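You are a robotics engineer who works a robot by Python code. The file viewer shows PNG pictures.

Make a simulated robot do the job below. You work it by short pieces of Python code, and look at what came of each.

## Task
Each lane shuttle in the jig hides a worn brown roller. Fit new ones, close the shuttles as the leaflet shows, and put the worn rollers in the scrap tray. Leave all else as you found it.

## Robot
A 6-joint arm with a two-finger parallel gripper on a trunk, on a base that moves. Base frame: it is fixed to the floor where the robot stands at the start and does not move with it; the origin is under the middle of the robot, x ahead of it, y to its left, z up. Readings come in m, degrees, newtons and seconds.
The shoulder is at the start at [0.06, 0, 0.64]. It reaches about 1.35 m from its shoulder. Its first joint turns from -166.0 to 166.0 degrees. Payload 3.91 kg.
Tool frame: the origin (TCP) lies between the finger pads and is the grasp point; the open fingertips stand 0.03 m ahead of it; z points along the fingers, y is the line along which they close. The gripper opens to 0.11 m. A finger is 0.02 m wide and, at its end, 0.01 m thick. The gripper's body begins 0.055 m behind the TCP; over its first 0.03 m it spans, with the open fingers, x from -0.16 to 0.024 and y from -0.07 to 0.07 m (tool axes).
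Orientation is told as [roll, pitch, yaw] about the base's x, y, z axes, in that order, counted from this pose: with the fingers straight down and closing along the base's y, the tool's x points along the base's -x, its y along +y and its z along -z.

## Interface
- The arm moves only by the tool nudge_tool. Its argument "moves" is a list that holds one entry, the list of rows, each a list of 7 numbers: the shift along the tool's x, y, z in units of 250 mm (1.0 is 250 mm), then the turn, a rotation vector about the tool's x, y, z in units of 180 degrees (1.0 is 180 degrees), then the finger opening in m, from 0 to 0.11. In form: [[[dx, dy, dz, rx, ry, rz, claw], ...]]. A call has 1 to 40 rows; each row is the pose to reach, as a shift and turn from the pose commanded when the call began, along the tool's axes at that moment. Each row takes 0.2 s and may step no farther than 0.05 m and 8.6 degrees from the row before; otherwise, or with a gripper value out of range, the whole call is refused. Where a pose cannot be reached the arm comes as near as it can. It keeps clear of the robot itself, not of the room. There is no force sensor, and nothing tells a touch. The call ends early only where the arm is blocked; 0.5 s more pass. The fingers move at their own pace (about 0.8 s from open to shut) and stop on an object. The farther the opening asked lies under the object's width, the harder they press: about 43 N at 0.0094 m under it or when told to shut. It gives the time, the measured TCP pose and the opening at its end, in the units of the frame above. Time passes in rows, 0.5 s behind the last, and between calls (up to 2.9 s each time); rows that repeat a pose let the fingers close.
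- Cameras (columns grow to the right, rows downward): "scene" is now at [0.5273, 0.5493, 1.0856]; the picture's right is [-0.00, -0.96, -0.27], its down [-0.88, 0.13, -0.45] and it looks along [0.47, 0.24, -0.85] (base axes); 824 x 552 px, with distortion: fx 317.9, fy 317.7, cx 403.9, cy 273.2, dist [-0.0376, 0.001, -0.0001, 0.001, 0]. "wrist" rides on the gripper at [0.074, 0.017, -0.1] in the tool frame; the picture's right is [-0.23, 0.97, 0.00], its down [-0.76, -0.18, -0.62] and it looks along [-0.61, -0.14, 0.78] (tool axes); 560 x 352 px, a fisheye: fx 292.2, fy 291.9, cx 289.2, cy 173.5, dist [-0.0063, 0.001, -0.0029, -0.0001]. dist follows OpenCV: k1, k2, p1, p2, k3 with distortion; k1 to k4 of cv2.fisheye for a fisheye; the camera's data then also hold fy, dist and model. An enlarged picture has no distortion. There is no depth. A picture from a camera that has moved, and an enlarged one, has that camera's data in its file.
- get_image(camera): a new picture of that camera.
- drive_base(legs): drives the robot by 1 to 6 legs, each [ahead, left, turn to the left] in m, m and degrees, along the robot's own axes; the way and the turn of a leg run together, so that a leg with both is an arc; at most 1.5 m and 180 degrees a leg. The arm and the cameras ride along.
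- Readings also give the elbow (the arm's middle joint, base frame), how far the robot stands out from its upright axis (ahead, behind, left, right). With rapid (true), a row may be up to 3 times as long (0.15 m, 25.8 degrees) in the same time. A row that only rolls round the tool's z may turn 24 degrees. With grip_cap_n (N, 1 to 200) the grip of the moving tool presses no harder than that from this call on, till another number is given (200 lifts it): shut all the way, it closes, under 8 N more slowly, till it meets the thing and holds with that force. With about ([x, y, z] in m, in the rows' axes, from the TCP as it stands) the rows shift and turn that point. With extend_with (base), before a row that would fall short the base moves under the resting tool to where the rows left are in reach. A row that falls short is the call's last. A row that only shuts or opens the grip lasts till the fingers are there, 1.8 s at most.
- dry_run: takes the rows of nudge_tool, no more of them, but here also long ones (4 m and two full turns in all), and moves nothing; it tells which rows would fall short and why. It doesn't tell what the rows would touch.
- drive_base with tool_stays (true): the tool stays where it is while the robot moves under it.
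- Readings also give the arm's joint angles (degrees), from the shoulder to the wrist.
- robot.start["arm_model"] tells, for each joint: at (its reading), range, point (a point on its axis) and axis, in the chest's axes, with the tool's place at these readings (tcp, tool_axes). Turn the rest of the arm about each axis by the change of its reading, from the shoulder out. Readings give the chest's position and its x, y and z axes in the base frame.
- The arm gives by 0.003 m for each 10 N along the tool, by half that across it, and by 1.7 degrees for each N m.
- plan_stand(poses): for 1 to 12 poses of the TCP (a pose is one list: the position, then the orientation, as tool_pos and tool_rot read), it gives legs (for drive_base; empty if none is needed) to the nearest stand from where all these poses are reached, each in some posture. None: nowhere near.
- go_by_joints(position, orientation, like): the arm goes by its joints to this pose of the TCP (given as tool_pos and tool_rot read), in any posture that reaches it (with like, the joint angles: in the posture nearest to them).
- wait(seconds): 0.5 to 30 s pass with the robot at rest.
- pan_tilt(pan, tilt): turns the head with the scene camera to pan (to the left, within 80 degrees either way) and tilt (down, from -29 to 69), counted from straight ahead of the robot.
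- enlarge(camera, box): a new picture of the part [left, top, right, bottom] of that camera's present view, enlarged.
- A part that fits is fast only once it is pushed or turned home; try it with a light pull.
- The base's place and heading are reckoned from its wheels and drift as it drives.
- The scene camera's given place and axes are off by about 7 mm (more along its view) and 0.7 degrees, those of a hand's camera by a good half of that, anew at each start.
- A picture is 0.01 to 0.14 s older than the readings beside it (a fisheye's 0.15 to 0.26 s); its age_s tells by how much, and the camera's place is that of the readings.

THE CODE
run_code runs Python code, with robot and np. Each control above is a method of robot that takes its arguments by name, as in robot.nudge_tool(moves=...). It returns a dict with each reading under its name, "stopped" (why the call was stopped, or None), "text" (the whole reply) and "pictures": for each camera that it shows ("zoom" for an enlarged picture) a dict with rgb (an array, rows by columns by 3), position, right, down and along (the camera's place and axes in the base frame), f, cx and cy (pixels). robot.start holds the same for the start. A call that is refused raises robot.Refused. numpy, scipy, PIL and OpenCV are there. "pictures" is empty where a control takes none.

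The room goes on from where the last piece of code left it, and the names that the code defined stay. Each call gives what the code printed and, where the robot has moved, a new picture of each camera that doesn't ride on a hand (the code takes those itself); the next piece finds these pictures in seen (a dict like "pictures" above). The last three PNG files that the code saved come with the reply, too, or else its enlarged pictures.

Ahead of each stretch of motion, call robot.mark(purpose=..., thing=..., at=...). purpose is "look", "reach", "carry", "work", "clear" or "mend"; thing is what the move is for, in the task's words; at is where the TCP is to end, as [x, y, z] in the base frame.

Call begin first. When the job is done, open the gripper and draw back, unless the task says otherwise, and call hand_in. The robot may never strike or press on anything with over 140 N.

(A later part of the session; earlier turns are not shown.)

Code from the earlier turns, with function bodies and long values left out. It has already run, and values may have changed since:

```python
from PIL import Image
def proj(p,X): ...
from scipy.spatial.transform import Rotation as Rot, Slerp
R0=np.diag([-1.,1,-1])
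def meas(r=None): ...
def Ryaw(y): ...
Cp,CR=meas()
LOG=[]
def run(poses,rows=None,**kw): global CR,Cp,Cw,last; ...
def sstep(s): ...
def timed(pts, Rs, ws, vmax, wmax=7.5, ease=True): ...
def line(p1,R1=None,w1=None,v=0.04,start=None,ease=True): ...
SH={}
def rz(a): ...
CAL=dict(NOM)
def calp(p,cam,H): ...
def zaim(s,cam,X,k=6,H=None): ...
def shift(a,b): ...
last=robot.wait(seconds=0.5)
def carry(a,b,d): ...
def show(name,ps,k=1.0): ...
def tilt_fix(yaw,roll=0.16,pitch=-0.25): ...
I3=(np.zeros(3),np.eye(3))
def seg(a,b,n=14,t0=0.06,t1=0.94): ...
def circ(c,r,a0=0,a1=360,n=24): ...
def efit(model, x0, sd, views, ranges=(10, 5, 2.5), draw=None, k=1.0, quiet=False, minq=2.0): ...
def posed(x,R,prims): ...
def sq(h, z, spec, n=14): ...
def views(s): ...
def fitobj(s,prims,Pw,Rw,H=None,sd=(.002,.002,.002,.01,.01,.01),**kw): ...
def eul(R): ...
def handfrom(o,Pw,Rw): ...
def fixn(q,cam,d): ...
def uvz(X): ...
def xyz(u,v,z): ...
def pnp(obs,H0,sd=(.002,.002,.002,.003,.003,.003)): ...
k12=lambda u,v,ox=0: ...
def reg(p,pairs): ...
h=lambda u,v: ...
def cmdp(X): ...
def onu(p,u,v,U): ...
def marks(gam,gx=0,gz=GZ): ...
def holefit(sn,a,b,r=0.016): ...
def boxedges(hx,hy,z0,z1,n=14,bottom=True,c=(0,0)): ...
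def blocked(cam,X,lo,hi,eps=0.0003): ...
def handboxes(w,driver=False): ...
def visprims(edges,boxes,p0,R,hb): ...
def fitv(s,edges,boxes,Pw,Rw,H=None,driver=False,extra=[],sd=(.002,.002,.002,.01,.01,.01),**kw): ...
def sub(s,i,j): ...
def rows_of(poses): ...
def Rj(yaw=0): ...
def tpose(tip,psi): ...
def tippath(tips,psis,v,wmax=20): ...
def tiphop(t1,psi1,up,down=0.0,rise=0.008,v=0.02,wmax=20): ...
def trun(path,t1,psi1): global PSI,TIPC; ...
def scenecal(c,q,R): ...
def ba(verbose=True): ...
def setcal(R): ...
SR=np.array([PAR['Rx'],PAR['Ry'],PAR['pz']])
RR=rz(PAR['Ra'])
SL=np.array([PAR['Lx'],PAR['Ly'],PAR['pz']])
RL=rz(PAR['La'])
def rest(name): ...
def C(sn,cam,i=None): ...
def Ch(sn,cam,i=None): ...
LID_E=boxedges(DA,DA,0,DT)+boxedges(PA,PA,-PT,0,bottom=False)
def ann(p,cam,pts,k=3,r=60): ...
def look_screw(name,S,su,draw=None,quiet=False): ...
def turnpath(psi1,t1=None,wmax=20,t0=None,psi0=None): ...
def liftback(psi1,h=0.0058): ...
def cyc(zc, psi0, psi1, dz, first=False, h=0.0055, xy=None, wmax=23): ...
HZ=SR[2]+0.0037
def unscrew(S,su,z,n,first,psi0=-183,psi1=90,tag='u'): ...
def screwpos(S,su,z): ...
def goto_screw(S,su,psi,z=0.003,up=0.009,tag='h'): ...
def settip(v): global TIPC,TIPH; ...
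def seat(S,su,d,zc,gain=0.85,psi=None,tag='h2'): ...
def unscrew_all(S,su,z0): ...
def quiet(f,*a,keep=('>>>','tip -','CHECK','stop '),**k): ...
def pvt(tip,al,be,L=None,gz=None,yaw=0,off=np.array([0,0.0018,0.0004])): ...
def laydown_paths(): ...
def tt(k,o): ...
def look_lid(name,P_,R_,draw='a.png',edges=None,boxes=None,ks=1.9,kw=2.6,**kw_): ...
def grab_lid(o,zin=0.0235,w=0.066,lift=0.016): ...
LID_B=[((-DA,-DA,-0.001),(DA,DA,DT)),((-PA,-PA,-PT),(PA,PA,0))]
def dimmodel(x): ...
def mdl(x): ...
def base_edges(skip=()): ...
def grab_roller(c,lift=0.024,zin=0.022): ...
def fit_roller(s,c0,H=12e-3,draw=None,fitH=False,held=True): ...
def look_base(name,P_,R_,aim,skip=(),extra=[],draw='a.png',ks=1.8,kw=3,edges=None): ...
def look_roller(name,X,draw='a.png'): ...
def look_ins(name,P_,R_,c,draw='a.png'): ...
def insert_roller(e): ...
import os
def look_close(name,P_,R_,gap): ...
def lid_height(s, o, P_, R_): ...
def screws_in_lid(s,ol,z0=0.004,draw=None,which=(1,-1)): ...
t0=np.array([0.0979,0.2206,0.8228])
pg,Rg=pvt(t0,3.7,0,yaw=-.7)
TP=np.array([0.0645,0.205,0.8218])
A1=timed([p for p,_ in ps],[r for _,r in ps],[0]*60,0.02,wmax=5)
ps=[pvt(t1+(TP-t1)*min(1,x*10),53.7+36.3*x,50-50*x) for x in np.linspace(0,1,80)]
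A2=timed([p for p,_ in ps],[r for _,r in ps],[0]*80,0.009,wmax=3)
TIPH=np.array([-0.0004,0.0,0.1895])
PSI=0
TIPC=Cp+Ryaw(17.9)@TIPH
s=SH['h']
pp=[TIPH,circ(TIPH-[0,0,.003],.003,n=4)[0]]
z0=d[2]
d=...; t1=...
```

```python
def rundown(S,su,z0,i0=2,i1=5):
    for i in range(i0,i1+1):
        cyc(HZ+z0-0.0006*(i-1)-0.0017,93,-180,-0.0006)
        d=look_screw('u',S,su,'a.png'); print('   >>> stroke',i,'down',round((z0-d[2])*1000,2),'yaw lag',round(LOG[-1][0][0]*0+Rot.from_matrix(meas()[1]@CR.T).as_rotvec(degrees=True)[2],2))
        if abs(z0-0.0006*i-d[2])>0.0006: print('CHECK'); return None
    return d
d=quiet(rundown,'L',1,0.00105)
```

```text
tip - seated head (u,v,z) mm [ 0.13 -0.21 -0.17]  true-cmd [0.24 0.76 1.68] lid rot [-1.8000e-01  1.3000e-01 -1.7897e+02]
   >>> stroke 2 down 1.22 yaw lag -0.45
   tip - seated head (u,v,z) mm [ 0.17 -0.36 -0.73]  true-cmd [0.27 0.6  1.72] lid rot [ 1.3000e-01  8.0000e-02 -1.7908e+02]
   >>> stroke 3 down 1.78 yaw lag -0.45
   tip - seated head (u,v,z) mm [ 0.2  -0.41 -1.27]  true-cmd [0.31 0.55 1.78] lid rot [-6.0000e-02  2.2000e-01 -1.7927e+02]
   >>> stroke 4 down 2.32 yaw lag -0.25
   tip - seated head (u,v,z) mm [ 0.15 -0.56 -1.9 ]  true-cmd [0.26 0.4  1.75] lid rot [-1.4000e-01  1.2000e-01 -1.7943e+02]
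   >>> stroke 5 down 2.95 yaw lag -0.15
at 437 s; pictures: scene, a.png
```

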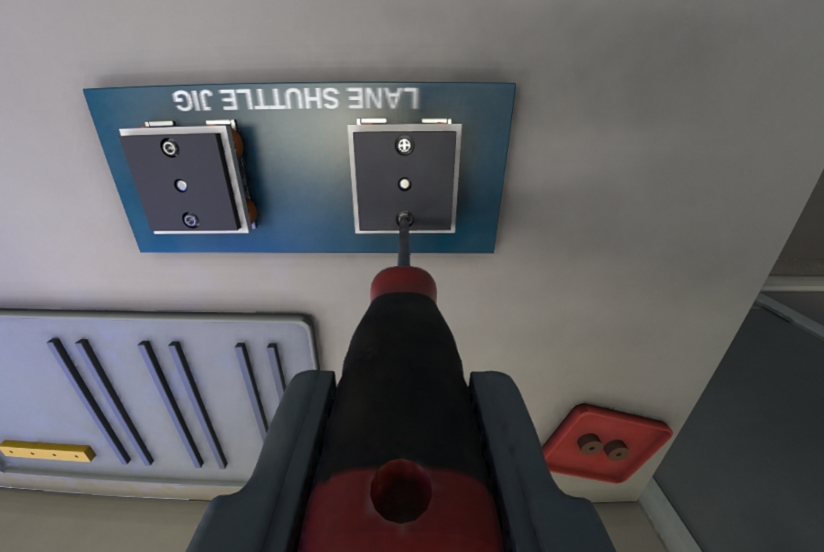

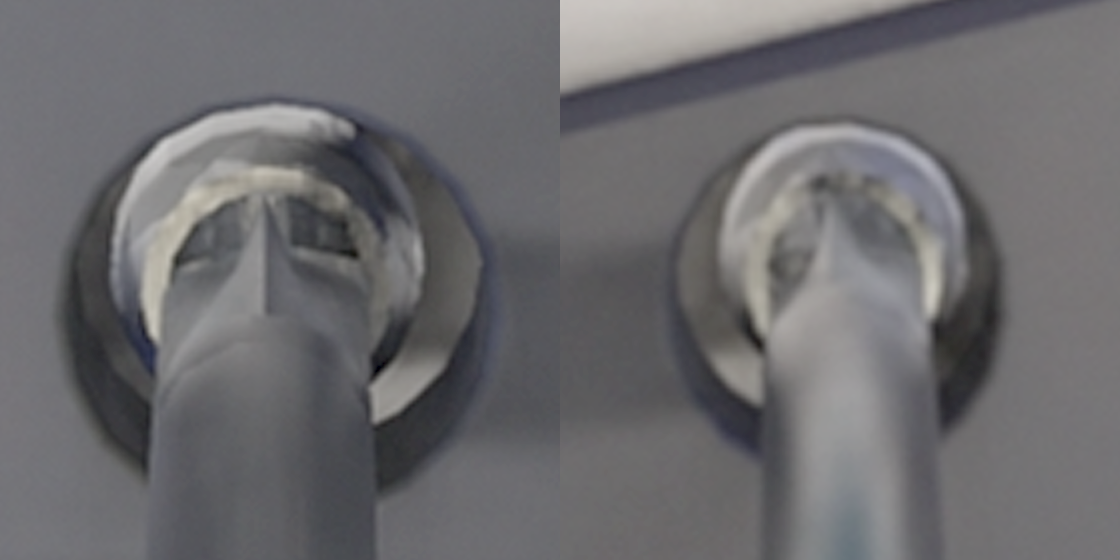

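```python
def lag(): 
    return round(float(Rot.from_matrix(meas()[1]@CR.T).as_rotvec(degrees=True)[2]),2)
def status(S,su,tag='f'):
    d=quiet(look_screw,tag,S,su,'a.png',keep=()); s=SH[tag]
    ly=(eul(R0@s['o'][1])[2]+PSI+180)%360-180
    print('psi',PSI,'z',round(d[2]*1000,2),'xy',np.round(d[:2]*1000,2),'lag',lag(),round(float(Rot.from_matrix(s['H'][1]@CR.T).as_rotvec(degrees=True)[2]),2),'lid yaw',round(ly,2),'w',last['width']); return d,ly
_run=run; CAP=[None]
def run(poses,rows=None,**kw):
    if CAP[0] is not None: kw['grip_cap_n']=CAP[0]; CAP[0]=None
    return _run(poses,rows,**kw)
CAP[0]=22
quiet(cyc,HZ-0.0019-0.0018,93,15,-0.0002)
d,ly0=status('L',1)
for k in range(6):
    quiet(trun,turnpath(PSI-10,wmax=5),TIPC,PSI-10)
    d,ly=status('L',1)
    if lag()>0.6 or abs(ly-ly0)>0.7 or d[2]>-0.0016 or last['width']>0.0318: break
```

```text
psi 15 z -1.79 xy [-0.1  -0.19] lag -0.05 -0.26 lid yaw 0.31 w 0.0314
psi 5 z -1.79 xy [-0.05 -0.12] lag -0.05 0.07 lid yaw 0.03 w 0.0314
psi -5 z -1.84 xy [-0.02 -0.07] lag -0.15 0.05 lid yaw -0.19 w 0.0314
psi -15 z -1.55 xy [ 0.04 -0.04] lag -0.15 -0.08 lid yaw -0.26 w 0.0314
at 448 s; pictures: scene, a.png
```

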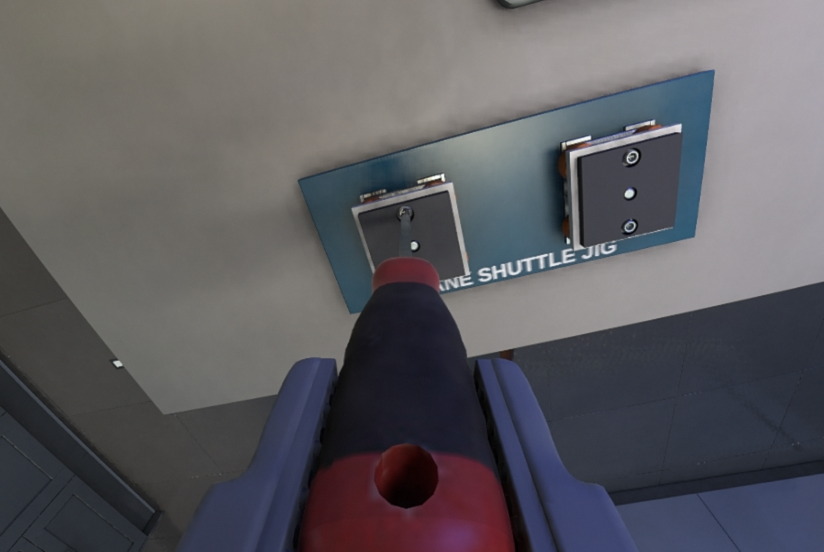

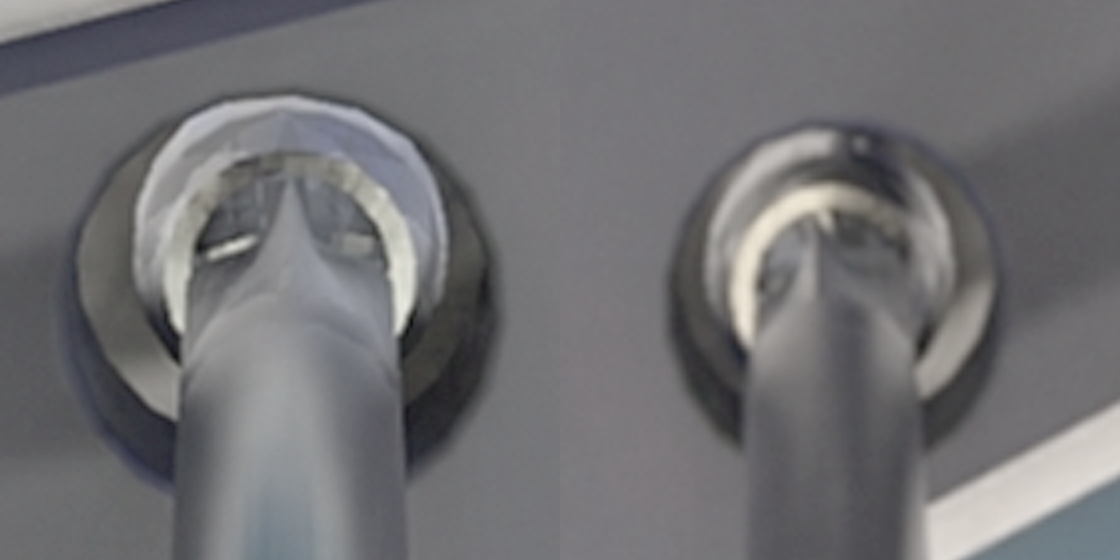

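```python
def closeup(s,S,su):
    o=s['o']; X=o[0]+o[1]@[su*.024,0,.0037]
    return ann(s['ts'],'scene',[X],6,45)
ims=[closeup(SH['f'],'L',1)]
for k in range(2):
    quiet(trun,turnpath(PSI-10,wmax=5),TIPC,PSI-10)
    d,ly=status('L',1); ims.append(closeup(SH['f'],'L',1))
    if lag()>0.6 or d[2]>-0.0012 or last['width']>0.0318: break
show('a.png',ims)
```

```text
psi -25 z -1.51 xy [0.07 0.  ] lag -0.25 -0.08 lid yaw -0.53 w 0.0314
psi -35 z -1.46 xy [0.1  0.02] lag 0.05 0.09 lid yaw -0.82 w 0.0314
at 452 s; pictures: scene, a.png
```

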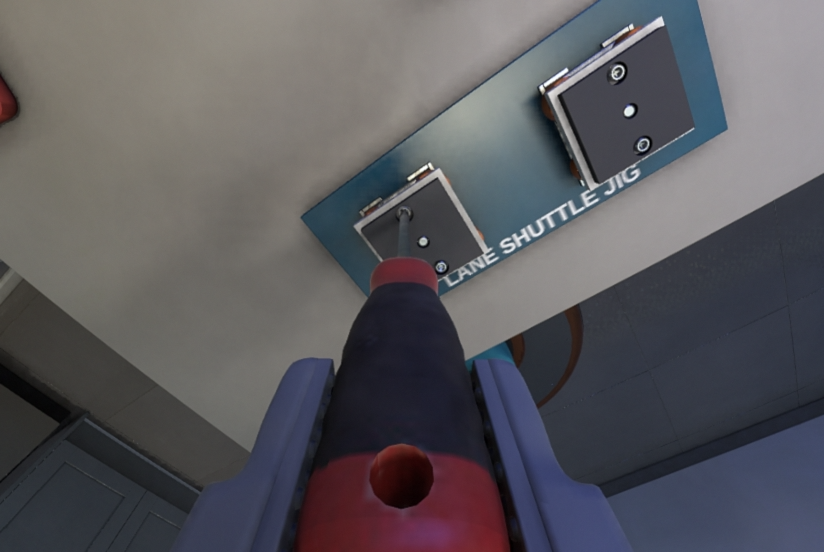

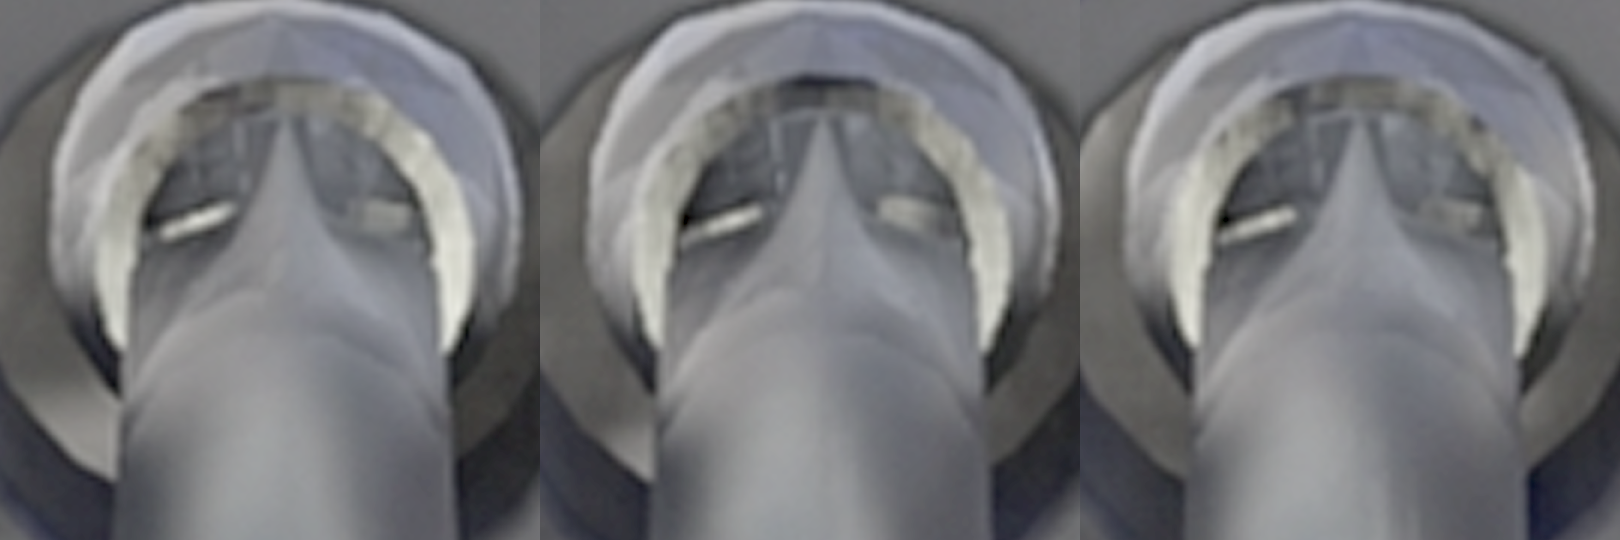

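```python
ims=[]
for k in range(3):
    quiet(trun,turnpath(PSI-12,wmax=5),TIPC,PSI-12)
    d,ly=status('L',1); ims.append(closeup(SH['f'],'L',1))
    if lag()>0.5 or d[2]>-0.0011 or last['width']>0.0318: break
show('a.png',ims)
```

```text
psi -47 z -1.29 xy [0.19 0.13] lag 0.05 0.05 lid yaw -0.91 w 0.0314
psi -59 z -1.49 xy [0.14 0.12] lag -0.15 -0.16 lid yaw -0.92 w 0.0314
psi -71 z -1.6 xy [0.06 0.1 ] lag 0.05 0.13 lid yaw -1.21 w 0.0314
at 457 s; pictures: scene, a.png
```

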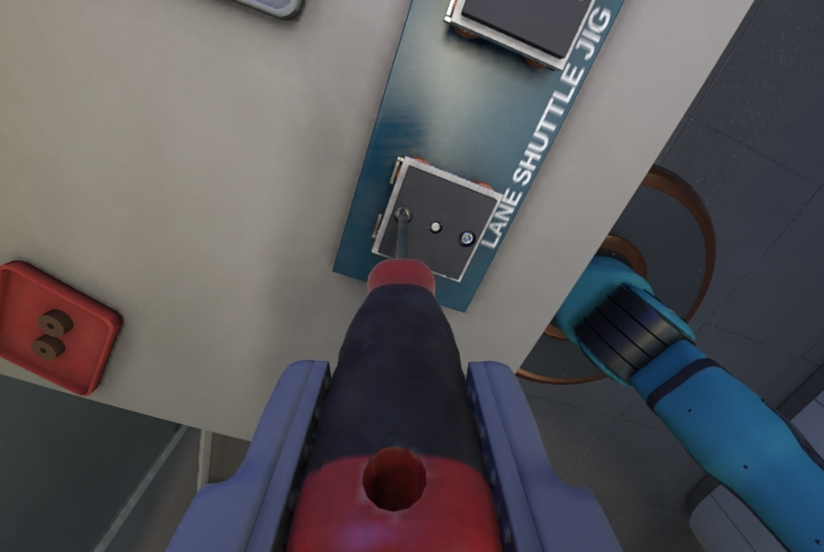

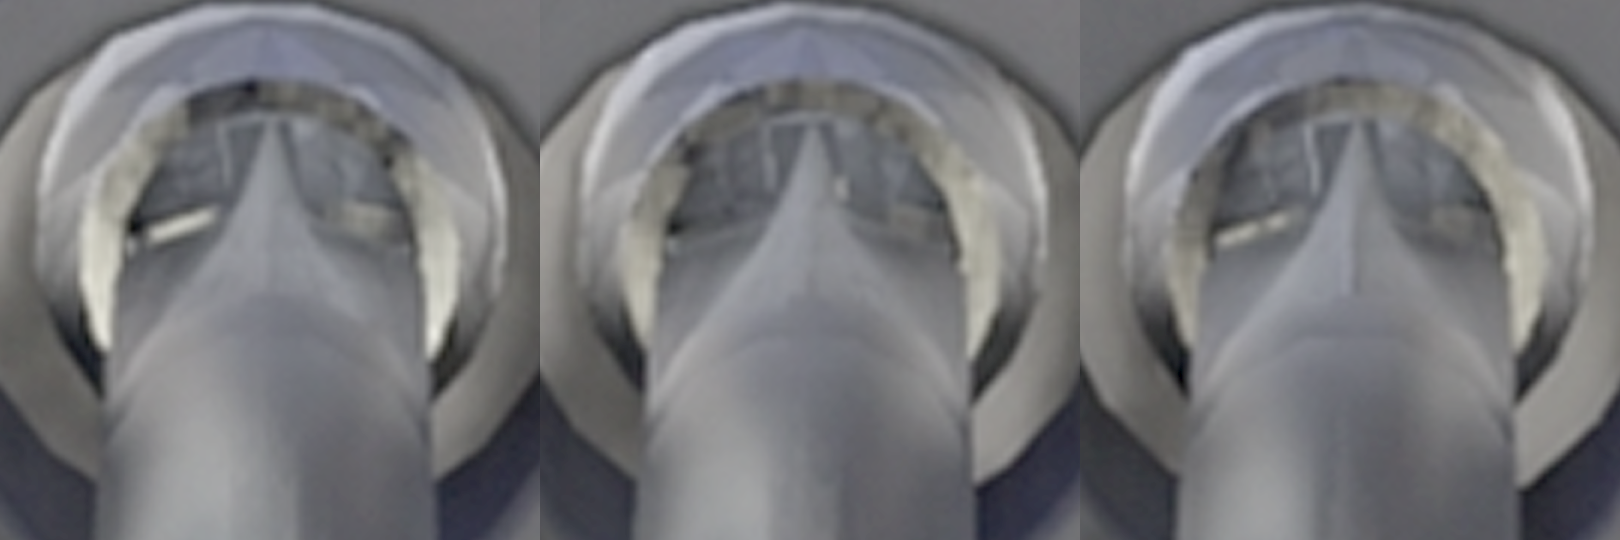

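```python
def head_fit(s,su,z0,driver=True,draw=None,xy0=(0,0)):
    setcal(s['H'][1]); ol=s['o']; vs=[('scene',s['ts']),('wrist',s['tw'])]
    def build(x0):
        pr=[]
        for c,cam in (('s','scene'),('w','wrist')):
            cp=CAL[cam][0]
            for r_ in (0.00362,0.00278):
                P,T=circ(np.array([su*.024,0,z0])+x0,r_,n=48); Ph=P@ol[1].T+ol[0]; ok=np.ones(len(P),bool)
                if driver:
                    for k in np.linspace(0,0.12,40):
                        Q=Ph+(cp-Ph)*k; ok&=~((np.hypot(Q[:,0]-TIPH[0]*(s['w']<0.03085 or s['w']>0.031),Q[:,1])<0.0034)&(Q[:,2]<0.1875))
                pr.append((P[ok]-x0,T[ok],c))
        return pr
    x=np.array([*xy0,0.])
    for rg in ((5,3),(3,2)):
        pr=build(x); x=efit(lambda y:[((P+y)@ol[1].T+ol[0],T@ol[1].T,c) for P,T,c in pr],x,[.0006,.0006,.001],vs,ranges=rg,quiet=True,draw='tmp.png',k=3)
    im=np.array(Image.open('tmp.png')); os.remove('tmp.png'); X=ol[0]+ol[1]@[su*.024,0,z0]
    a=(proj(calp(s['ts'],'scene',I3),X)*3).astype(int); b=(proj(calp(s['tw'],'wrist',I3),X)*3).astype(int)+[824*3,0]
    return x+[0,0,z0],np.vstack([im[a[1]-150:a[1]+150,a[0]-150:a[0]+150],im[b[1]-150:b[1]+150,b[0]-150:b[0]+150]])
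ims=[]
for k,z0,xy in (('e2',.0037,(0,0)),('e3',.0037,(0,0)),('e4',.0039,(0,0)),('u',.0039,(0,-.0004)),('f',.0037,(0,-.0002))):
    x,im=head_fit(SH[k],1,z0,xy0=xy); ims.append(im); print(k,np.round(x*1000,2))
show('a.png',ims)
```

```text
e2 [ 0.04 -0.04  3.86]
e3 [-0.15  0.1   2.93]
e4 [-0.15 -0.08  3.83]
u [ 0.16 -0.37  4.09]
f [-0.1  -0.2   3.65]
at 457 s; pictures: a.png
```

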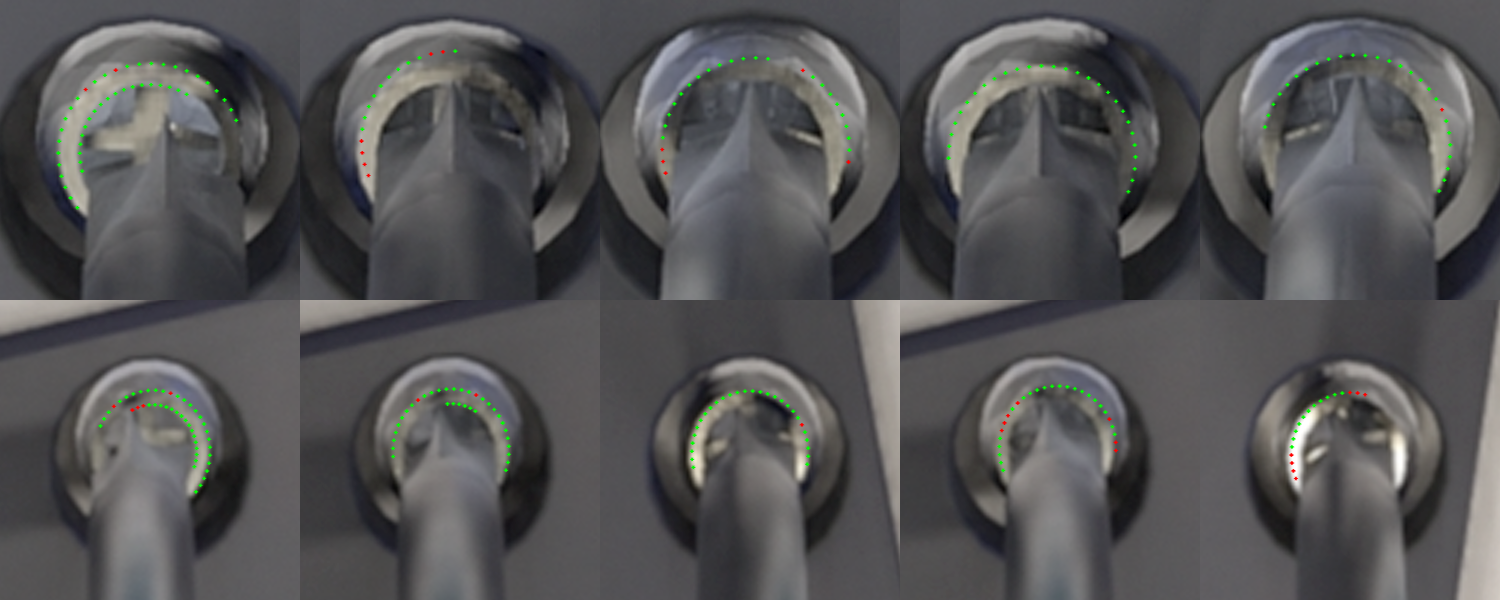

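```python
ims=[]
for k in range(3):
    t1=TIPC+[0,0,-0.0002]
    quiet(trun,turnpath(PSI-10,t1,wmax=5),t1,PSI-10)
    d,ly=status('L',1); ims.append(closeup(SH['f'],'L',1)); print('  head',np.round(head_fit(SH['f'],1,.0037,xy0=(0,-.0002))[0]*1000,2))
    if lag()>0.5 or d[2]>-0.0011 or last['width']>0.0318: break
show('a.png',ims)
```

```text
psi -81 z -1.9 xy [0.12 0.09] lag -0.15 -0.2 lid yaw -1.07 w 0.0314
  head [-0.07 -0.23  3.55]
psi -91 z -1.83 xy [0.29 0.08] lag -0.15 -0.12 lid yaw -1.12 w 0.0314
  head [ 0.03 -0.23  3.44]
psi -101 z -1.78 xy [0.3 0.1] lag 0.15 0.17 lid yaw -1.53 w 0.0314
  head [-0.07 -0.19  3.44]
at 463 s; pictures: scene, a.png
```

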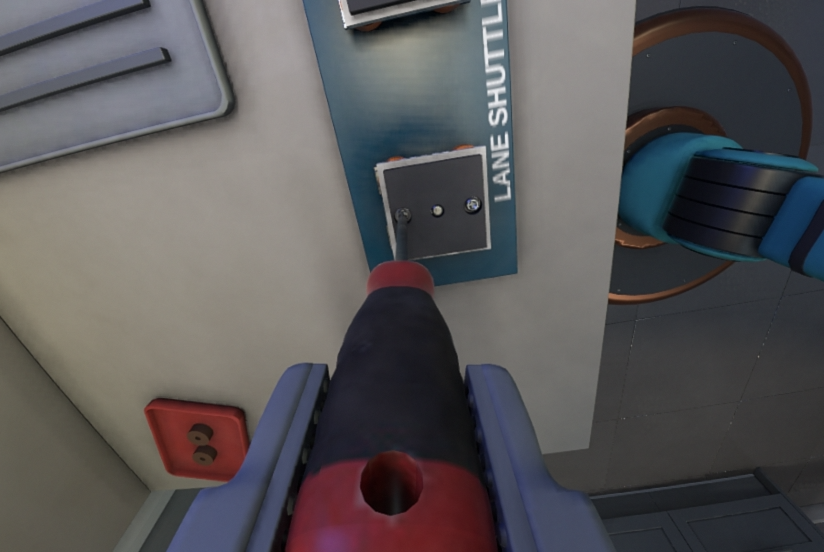

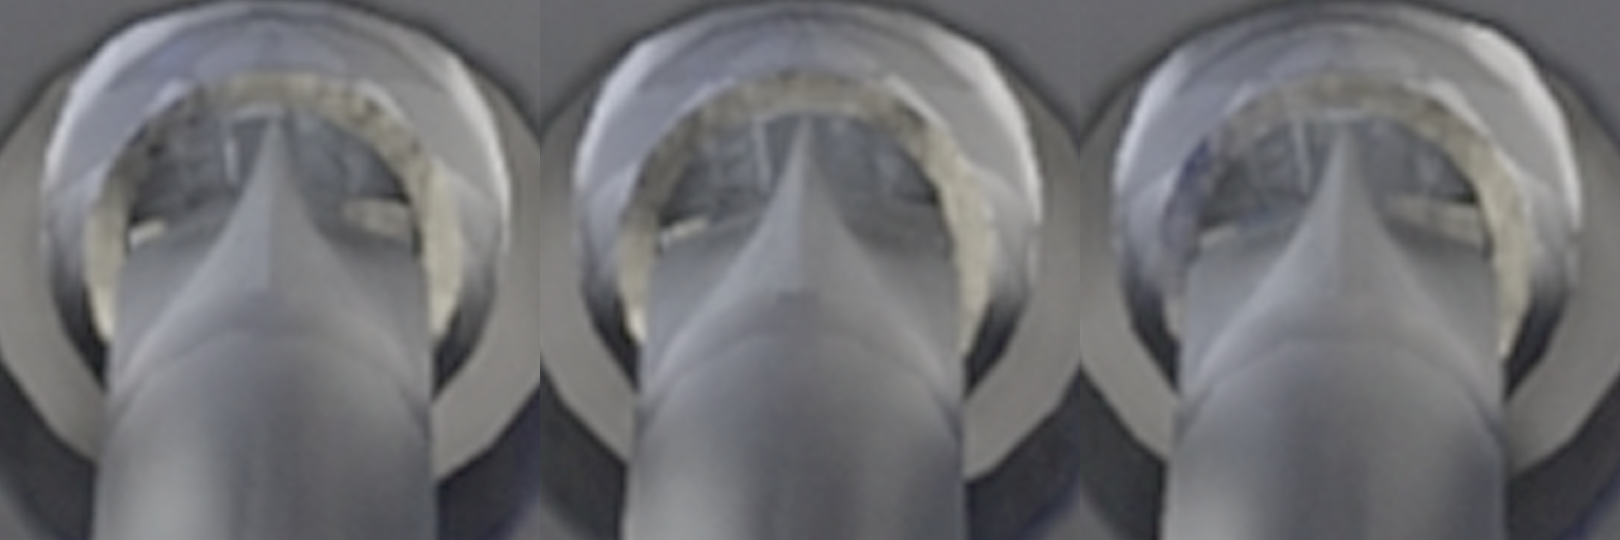

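```python
ims=[]
for k in range(3):
    quiet(trun,turnpath(PSI-14,wmax=6),TIPC,PSI-14)
    d,ly=status('L',1); ims.append(closeup(SH['f'],'L',1)); print('  head',np.round(head_fit(SH['f'],1,.0036,xy0=(0,-.0002))[0]*1000,2))
    if lag()>0.5 or d[2]>-0.0011 or last['width']>0.0318: break
show('a.png',ims)
```

```text
psi -115 z -1.81 xy [0.38 0.06] lag -0.05 -0.05 lid yaw -1.34 w 0.0314
  head [ 0.12 -0.12  3.5 ]
psi -129 z -2.24 xy [0.5  0.14] lag 0.35 0.37 lid yaw -1.9 w 0.0314
  head [ 0.1  -0.08  3.62]
psi -143 z -2.22 xy [0.54 0.09] lag 0.15 0.19 lid yaw -1.9 w 0.0314
  head [ 0.09 -0.08  3.73]
at 468 s; pictures: scene, a.png
```

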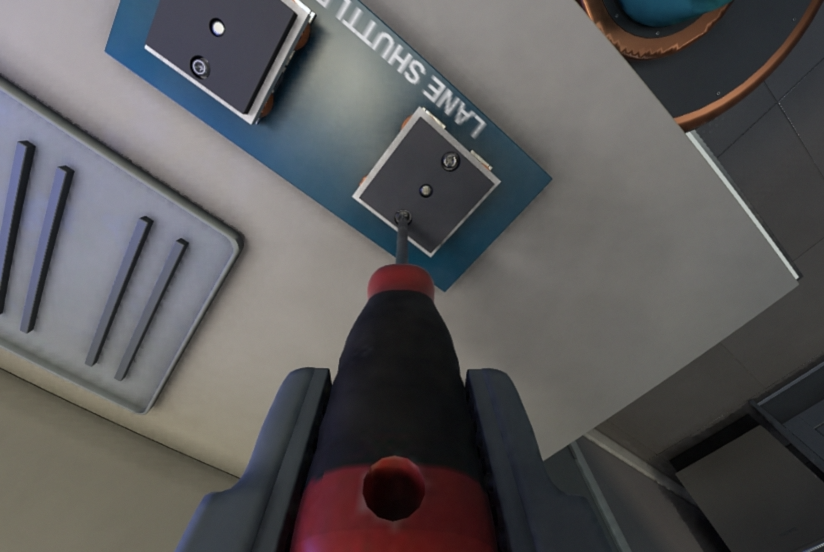

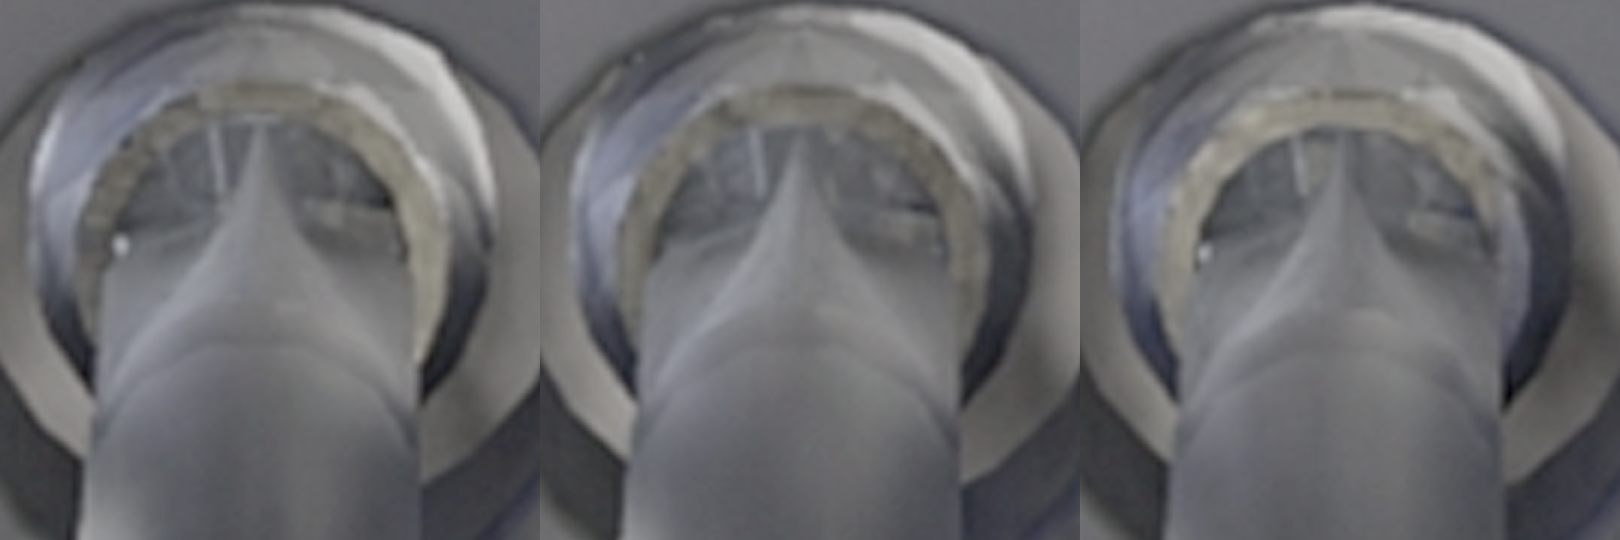

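```python
ims=[]
for ps_ in (-161,-180):
    quiet(trun,turnpath(ps_,wmax=6),TIPC,ps_)
    d,ly=status('L',1); ims.append(closeup(SH['f'],'L',1)); print('  head',np.round(head_fit(SH['f'],1,.0037,xy0=(0,-.0002))[0]*1000,2))
    if lag()>0.6 or d[2]>-0.0011 or last['width']>0.0318: break
def closeup2(s,su):
    setcal(s['H'][1]); o=s['o']; X=o[0]+o[1]@[su*.024,0,.0037]
    return np.vstack([ann(s['ts'],'scene',[X],4,60),ann(s['tw'],'wrist',[X],5,48)])
show('a.png',[closeup2(SH[k],1) for k in ('e3','u','f')])
```

```text
psi -161 z -2.14 xy [ 0.55 -0.13] lag 0.15 0.31 lid yaw -2.03 w 0.0314
  head [ 0.07 -0.2   3.97]
psi -180 z -1.98 xy [ 0.5  -0.32] lag 0.35 0.45 lid yaw -2.11 w 0.0314
  head [-0.06 -0.26  4.35]
at 472 s; pictures: scene, a.png
```

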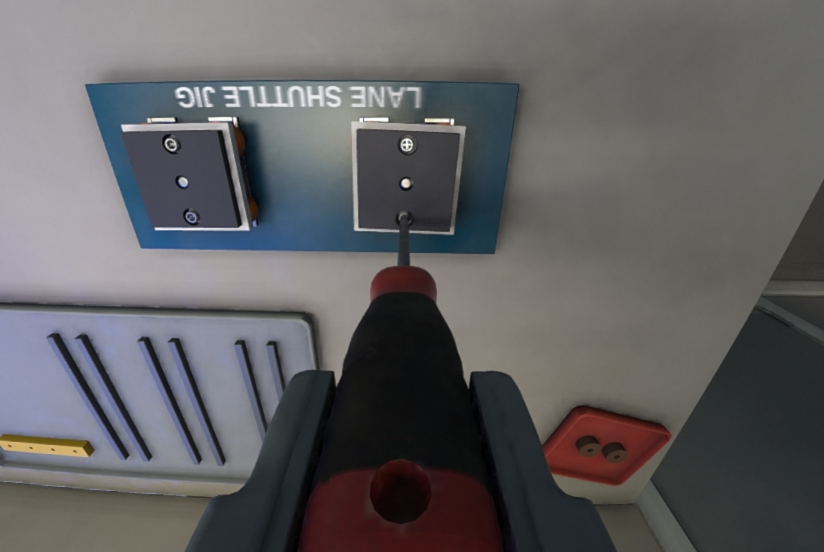

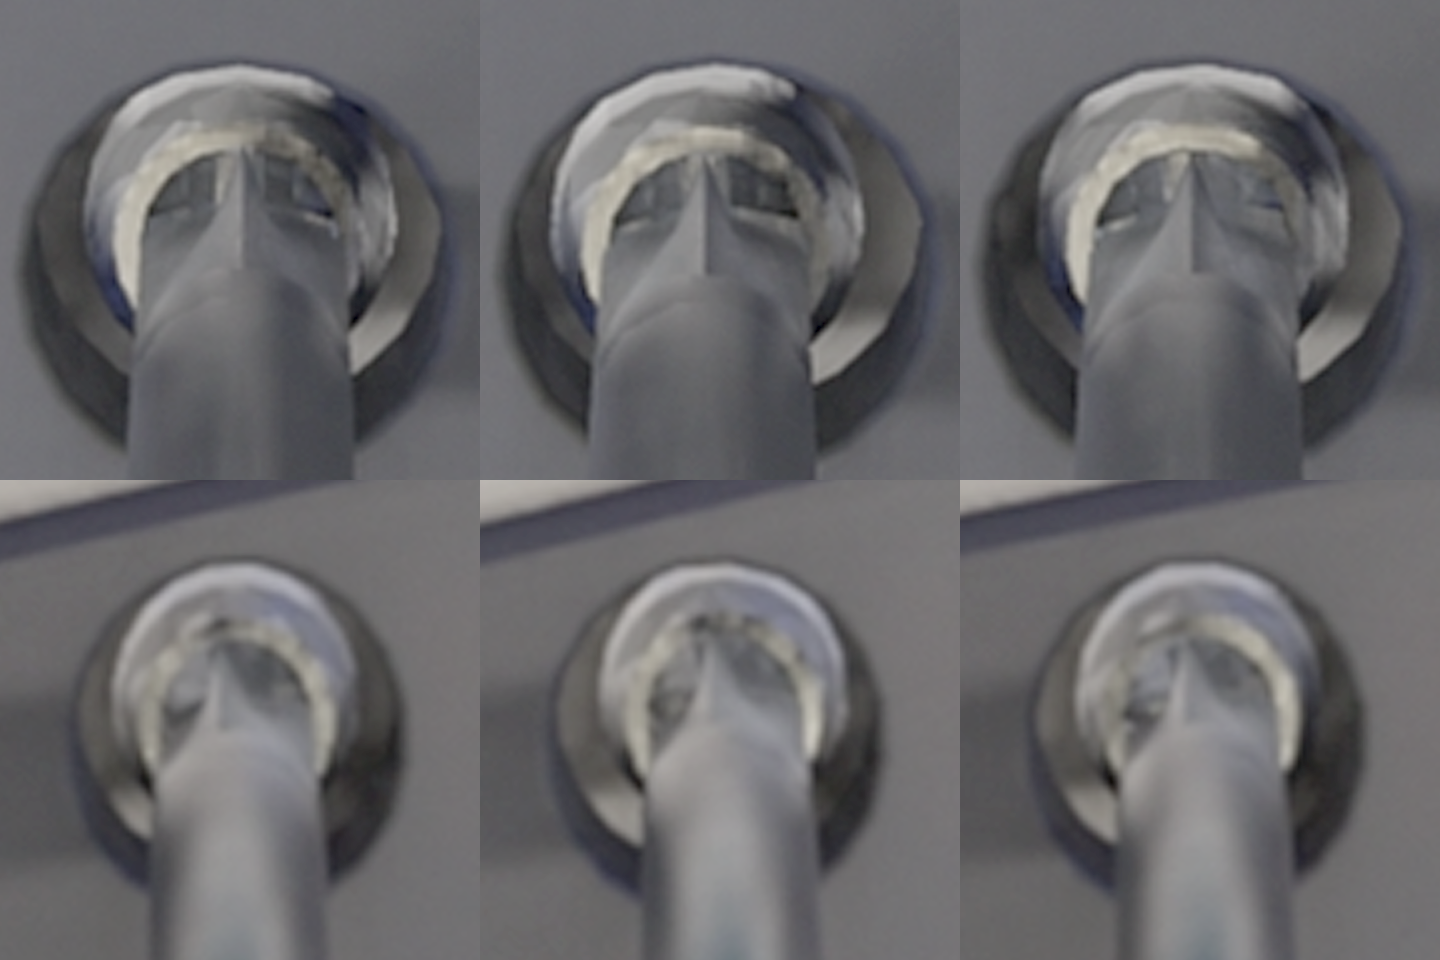

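```python
s=SH['f']; setcal(s['H'][1]); print(eul(s['H'][1]@s['o'][1]))
def update_pose(S,su,s):
    global SL,RL,SR,RR_
    yaw=eul(s['H'][1]@s['o'][1])[2]
    if S=='L':
        X=SL+RL@[su*.024,0,0]; RL=rz(yaw); SL=X-RL@[su*.024,0,0]
    else:
        X=SRs[0]+SRs[1]@[su*.024,0,0]; SRs[1]=rz(yaw); SRs[0]=X-SRs[1]@[su*.024,0,0]
SRs=[SR.copy(),rz(18.3)]
def shut(S): return (SL,RL) if S=='L' else (SRs[0],SRs[1])
def screwpos(S,su,z): 
    P_,R_=shut(S); return P_+R_@[su*.024,0,.0037+z]
def look_screw(name,S,su,draw=None):
    s=rest(name); P_,R_=shut(S)
    s['zs']=[zaim(s,'scene',P_,3.4)]; s['zw']=[zaim(s,'wrist',P_,4)]
    o=fitv(s,LID_E,LID_B,P_,R_,driver=True,ranges=(14,8,4,2.5),sd=(.002,.002,.002,.004,.004,.02),quiet=True)
    scr=o[0]+o[1]@[su*.024,0,.0037]; d=o[1].T@(TIPH-scr); s['o']=o
    tc=RR.T@(TIPC-(P_+R_@[su*.024,0,.0037]))
    print('   tip - seated head (u,v,z) mm',np.round(d*1000,2),' true-cmd',np.round((d-tc)*1000,2),'lid rot',eul(R0@o[1]))
    if draw:
        ts=zaim(s,'scene',P_+R_@[su*.024,0,.008],6); tw=zaim(s,'wrist',P_+R_@[su*.024,0,.008],6); s['ts'],s['tw']=ts,tw
        show(draw,[ann(ts,'scene',[scr],4,70),ann(tw,'wrist',[scr],5,56)])
    return d
update_pose('L',1,s)
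TC=np.array([0.0005,0.0012,0.0])
d=goto_screw('L',-1,90,z=0.0062,up=0.012)
s=SH['h']; show('b.png',s['zs']+s['zw'])
```

```text
[-0.05 -0.06 16.49]
t 476.2 stop None pos [0.5033, 0.776, 1.056] rot [0.0, -0.3, 107.8] w 0.0314 err mm [-1.6  0.9  1.1] deg [ 0.12  0.14 -0.35] J [-0.9, -16.6, 0.0, 107.2, 0.2, 89.4, -107.0]
h hand [0.5024 0.7755 1.0556] [-6.000e-02 -5.000e-02  1.078e+02] vs cmd [-2.5  0.4  0.6] read [0.5033, 0.776, 1.0561] w 0.0314
   tip - seated head (u,v,z) mm [-0.36  1.79  5.96]  true-cmd [ 0.14  2.99 -0.24] lid rot [ 8.000e-02 -2.990e+00 -8.958e+01]
at 477 s; pictures: scene, a.png, b.png
```

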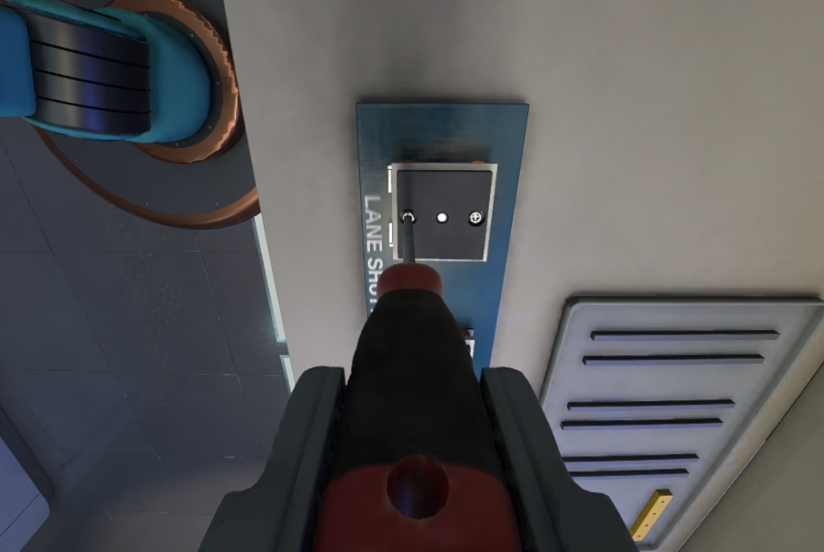

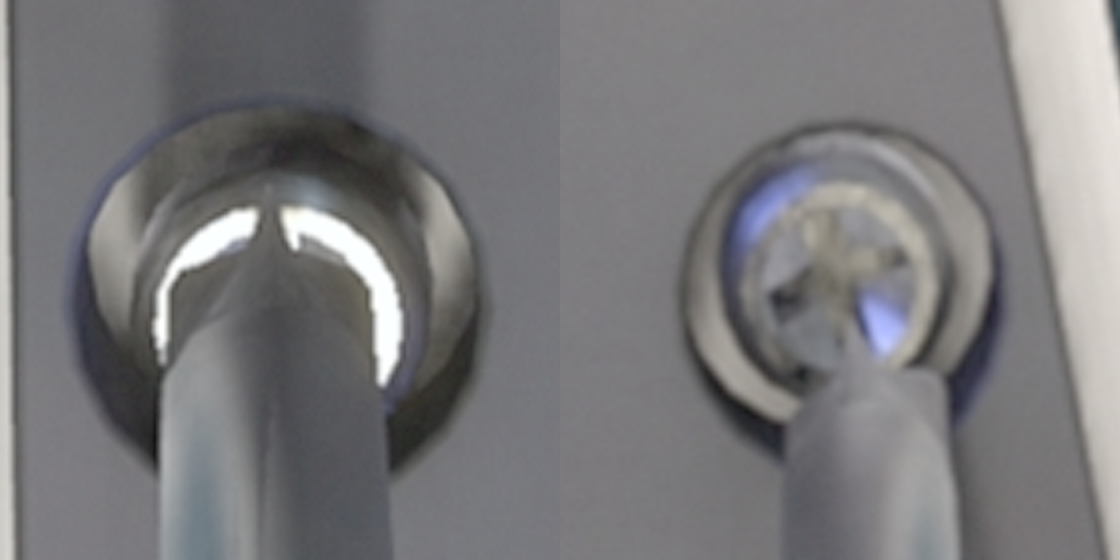

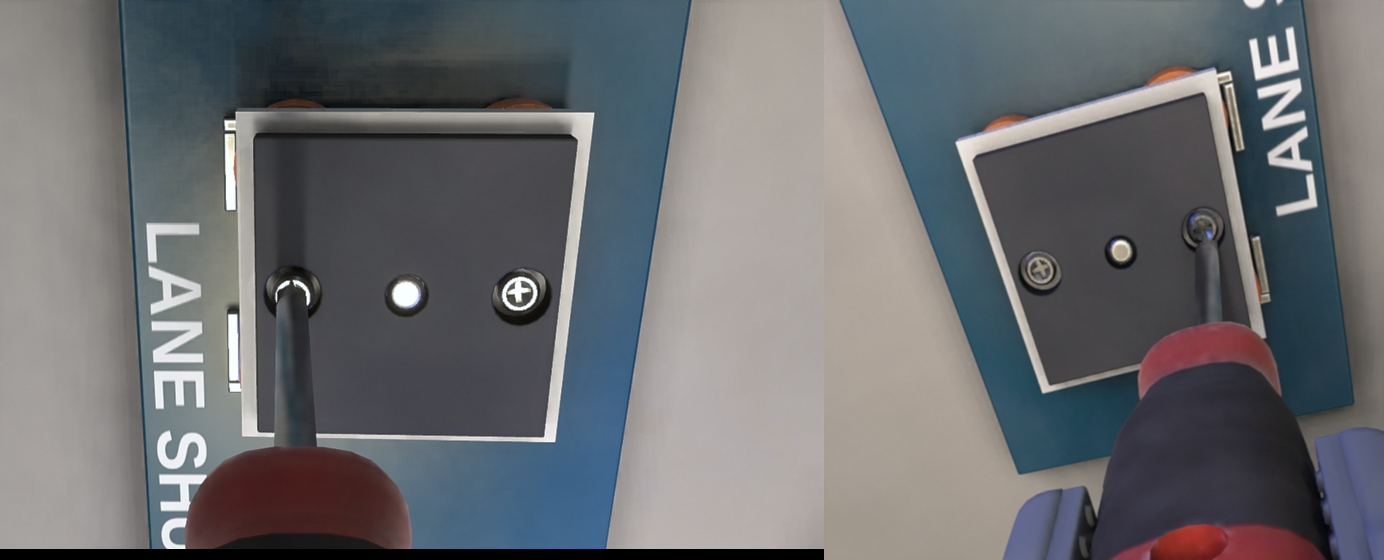

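```python
s=SH['h']; setcal(s['H'][1])
s2=dict(s); s2['zs']=[zaim(s,'scene',SL+[0,0,-.005],4.6)]; s2['zw']=[zaim(s,'wrist',SL+[0,0,-.005],5)]
for tilt in (0,3,-3):
    Rt=Rot.from_rotvec(RR@[np.radians(tilt),0,0]).as_matrix()@rz(18.3)
    o=fitv(s2,LID_E,LID_B,SL,Rt,driver=True,ranges=(12,8,4,2.5),sd=(.002,.002,.002,.02,.02,.02),draw='b.png' if tilt==0 else None,k=1.2)
    print(tilt,uvz(s['H'][0]+s['H'][1]@o[0]),eul(RR.T@s['H'][1]@o[1]))
show('a.png',s2['zs']+s2['zw'],1.2)
```

```text
efit n 229 inl 224 med 0.35
0 [-0.0017  0.1499  0.8579] [ 0.24 -3.    0.4 ]
  efit n 231 inl 226 med 0.33
3 [-0.0017  0.1499  0.8578] [ 0.24 -3.01  0.4 ]
  efit n 230 inl 224 med 0.34
-3 [-0.0017  0.1499  0.8579] [ 0.24 -3.    0.4 ]
at 477 s; pictures: b.png, a.png
```

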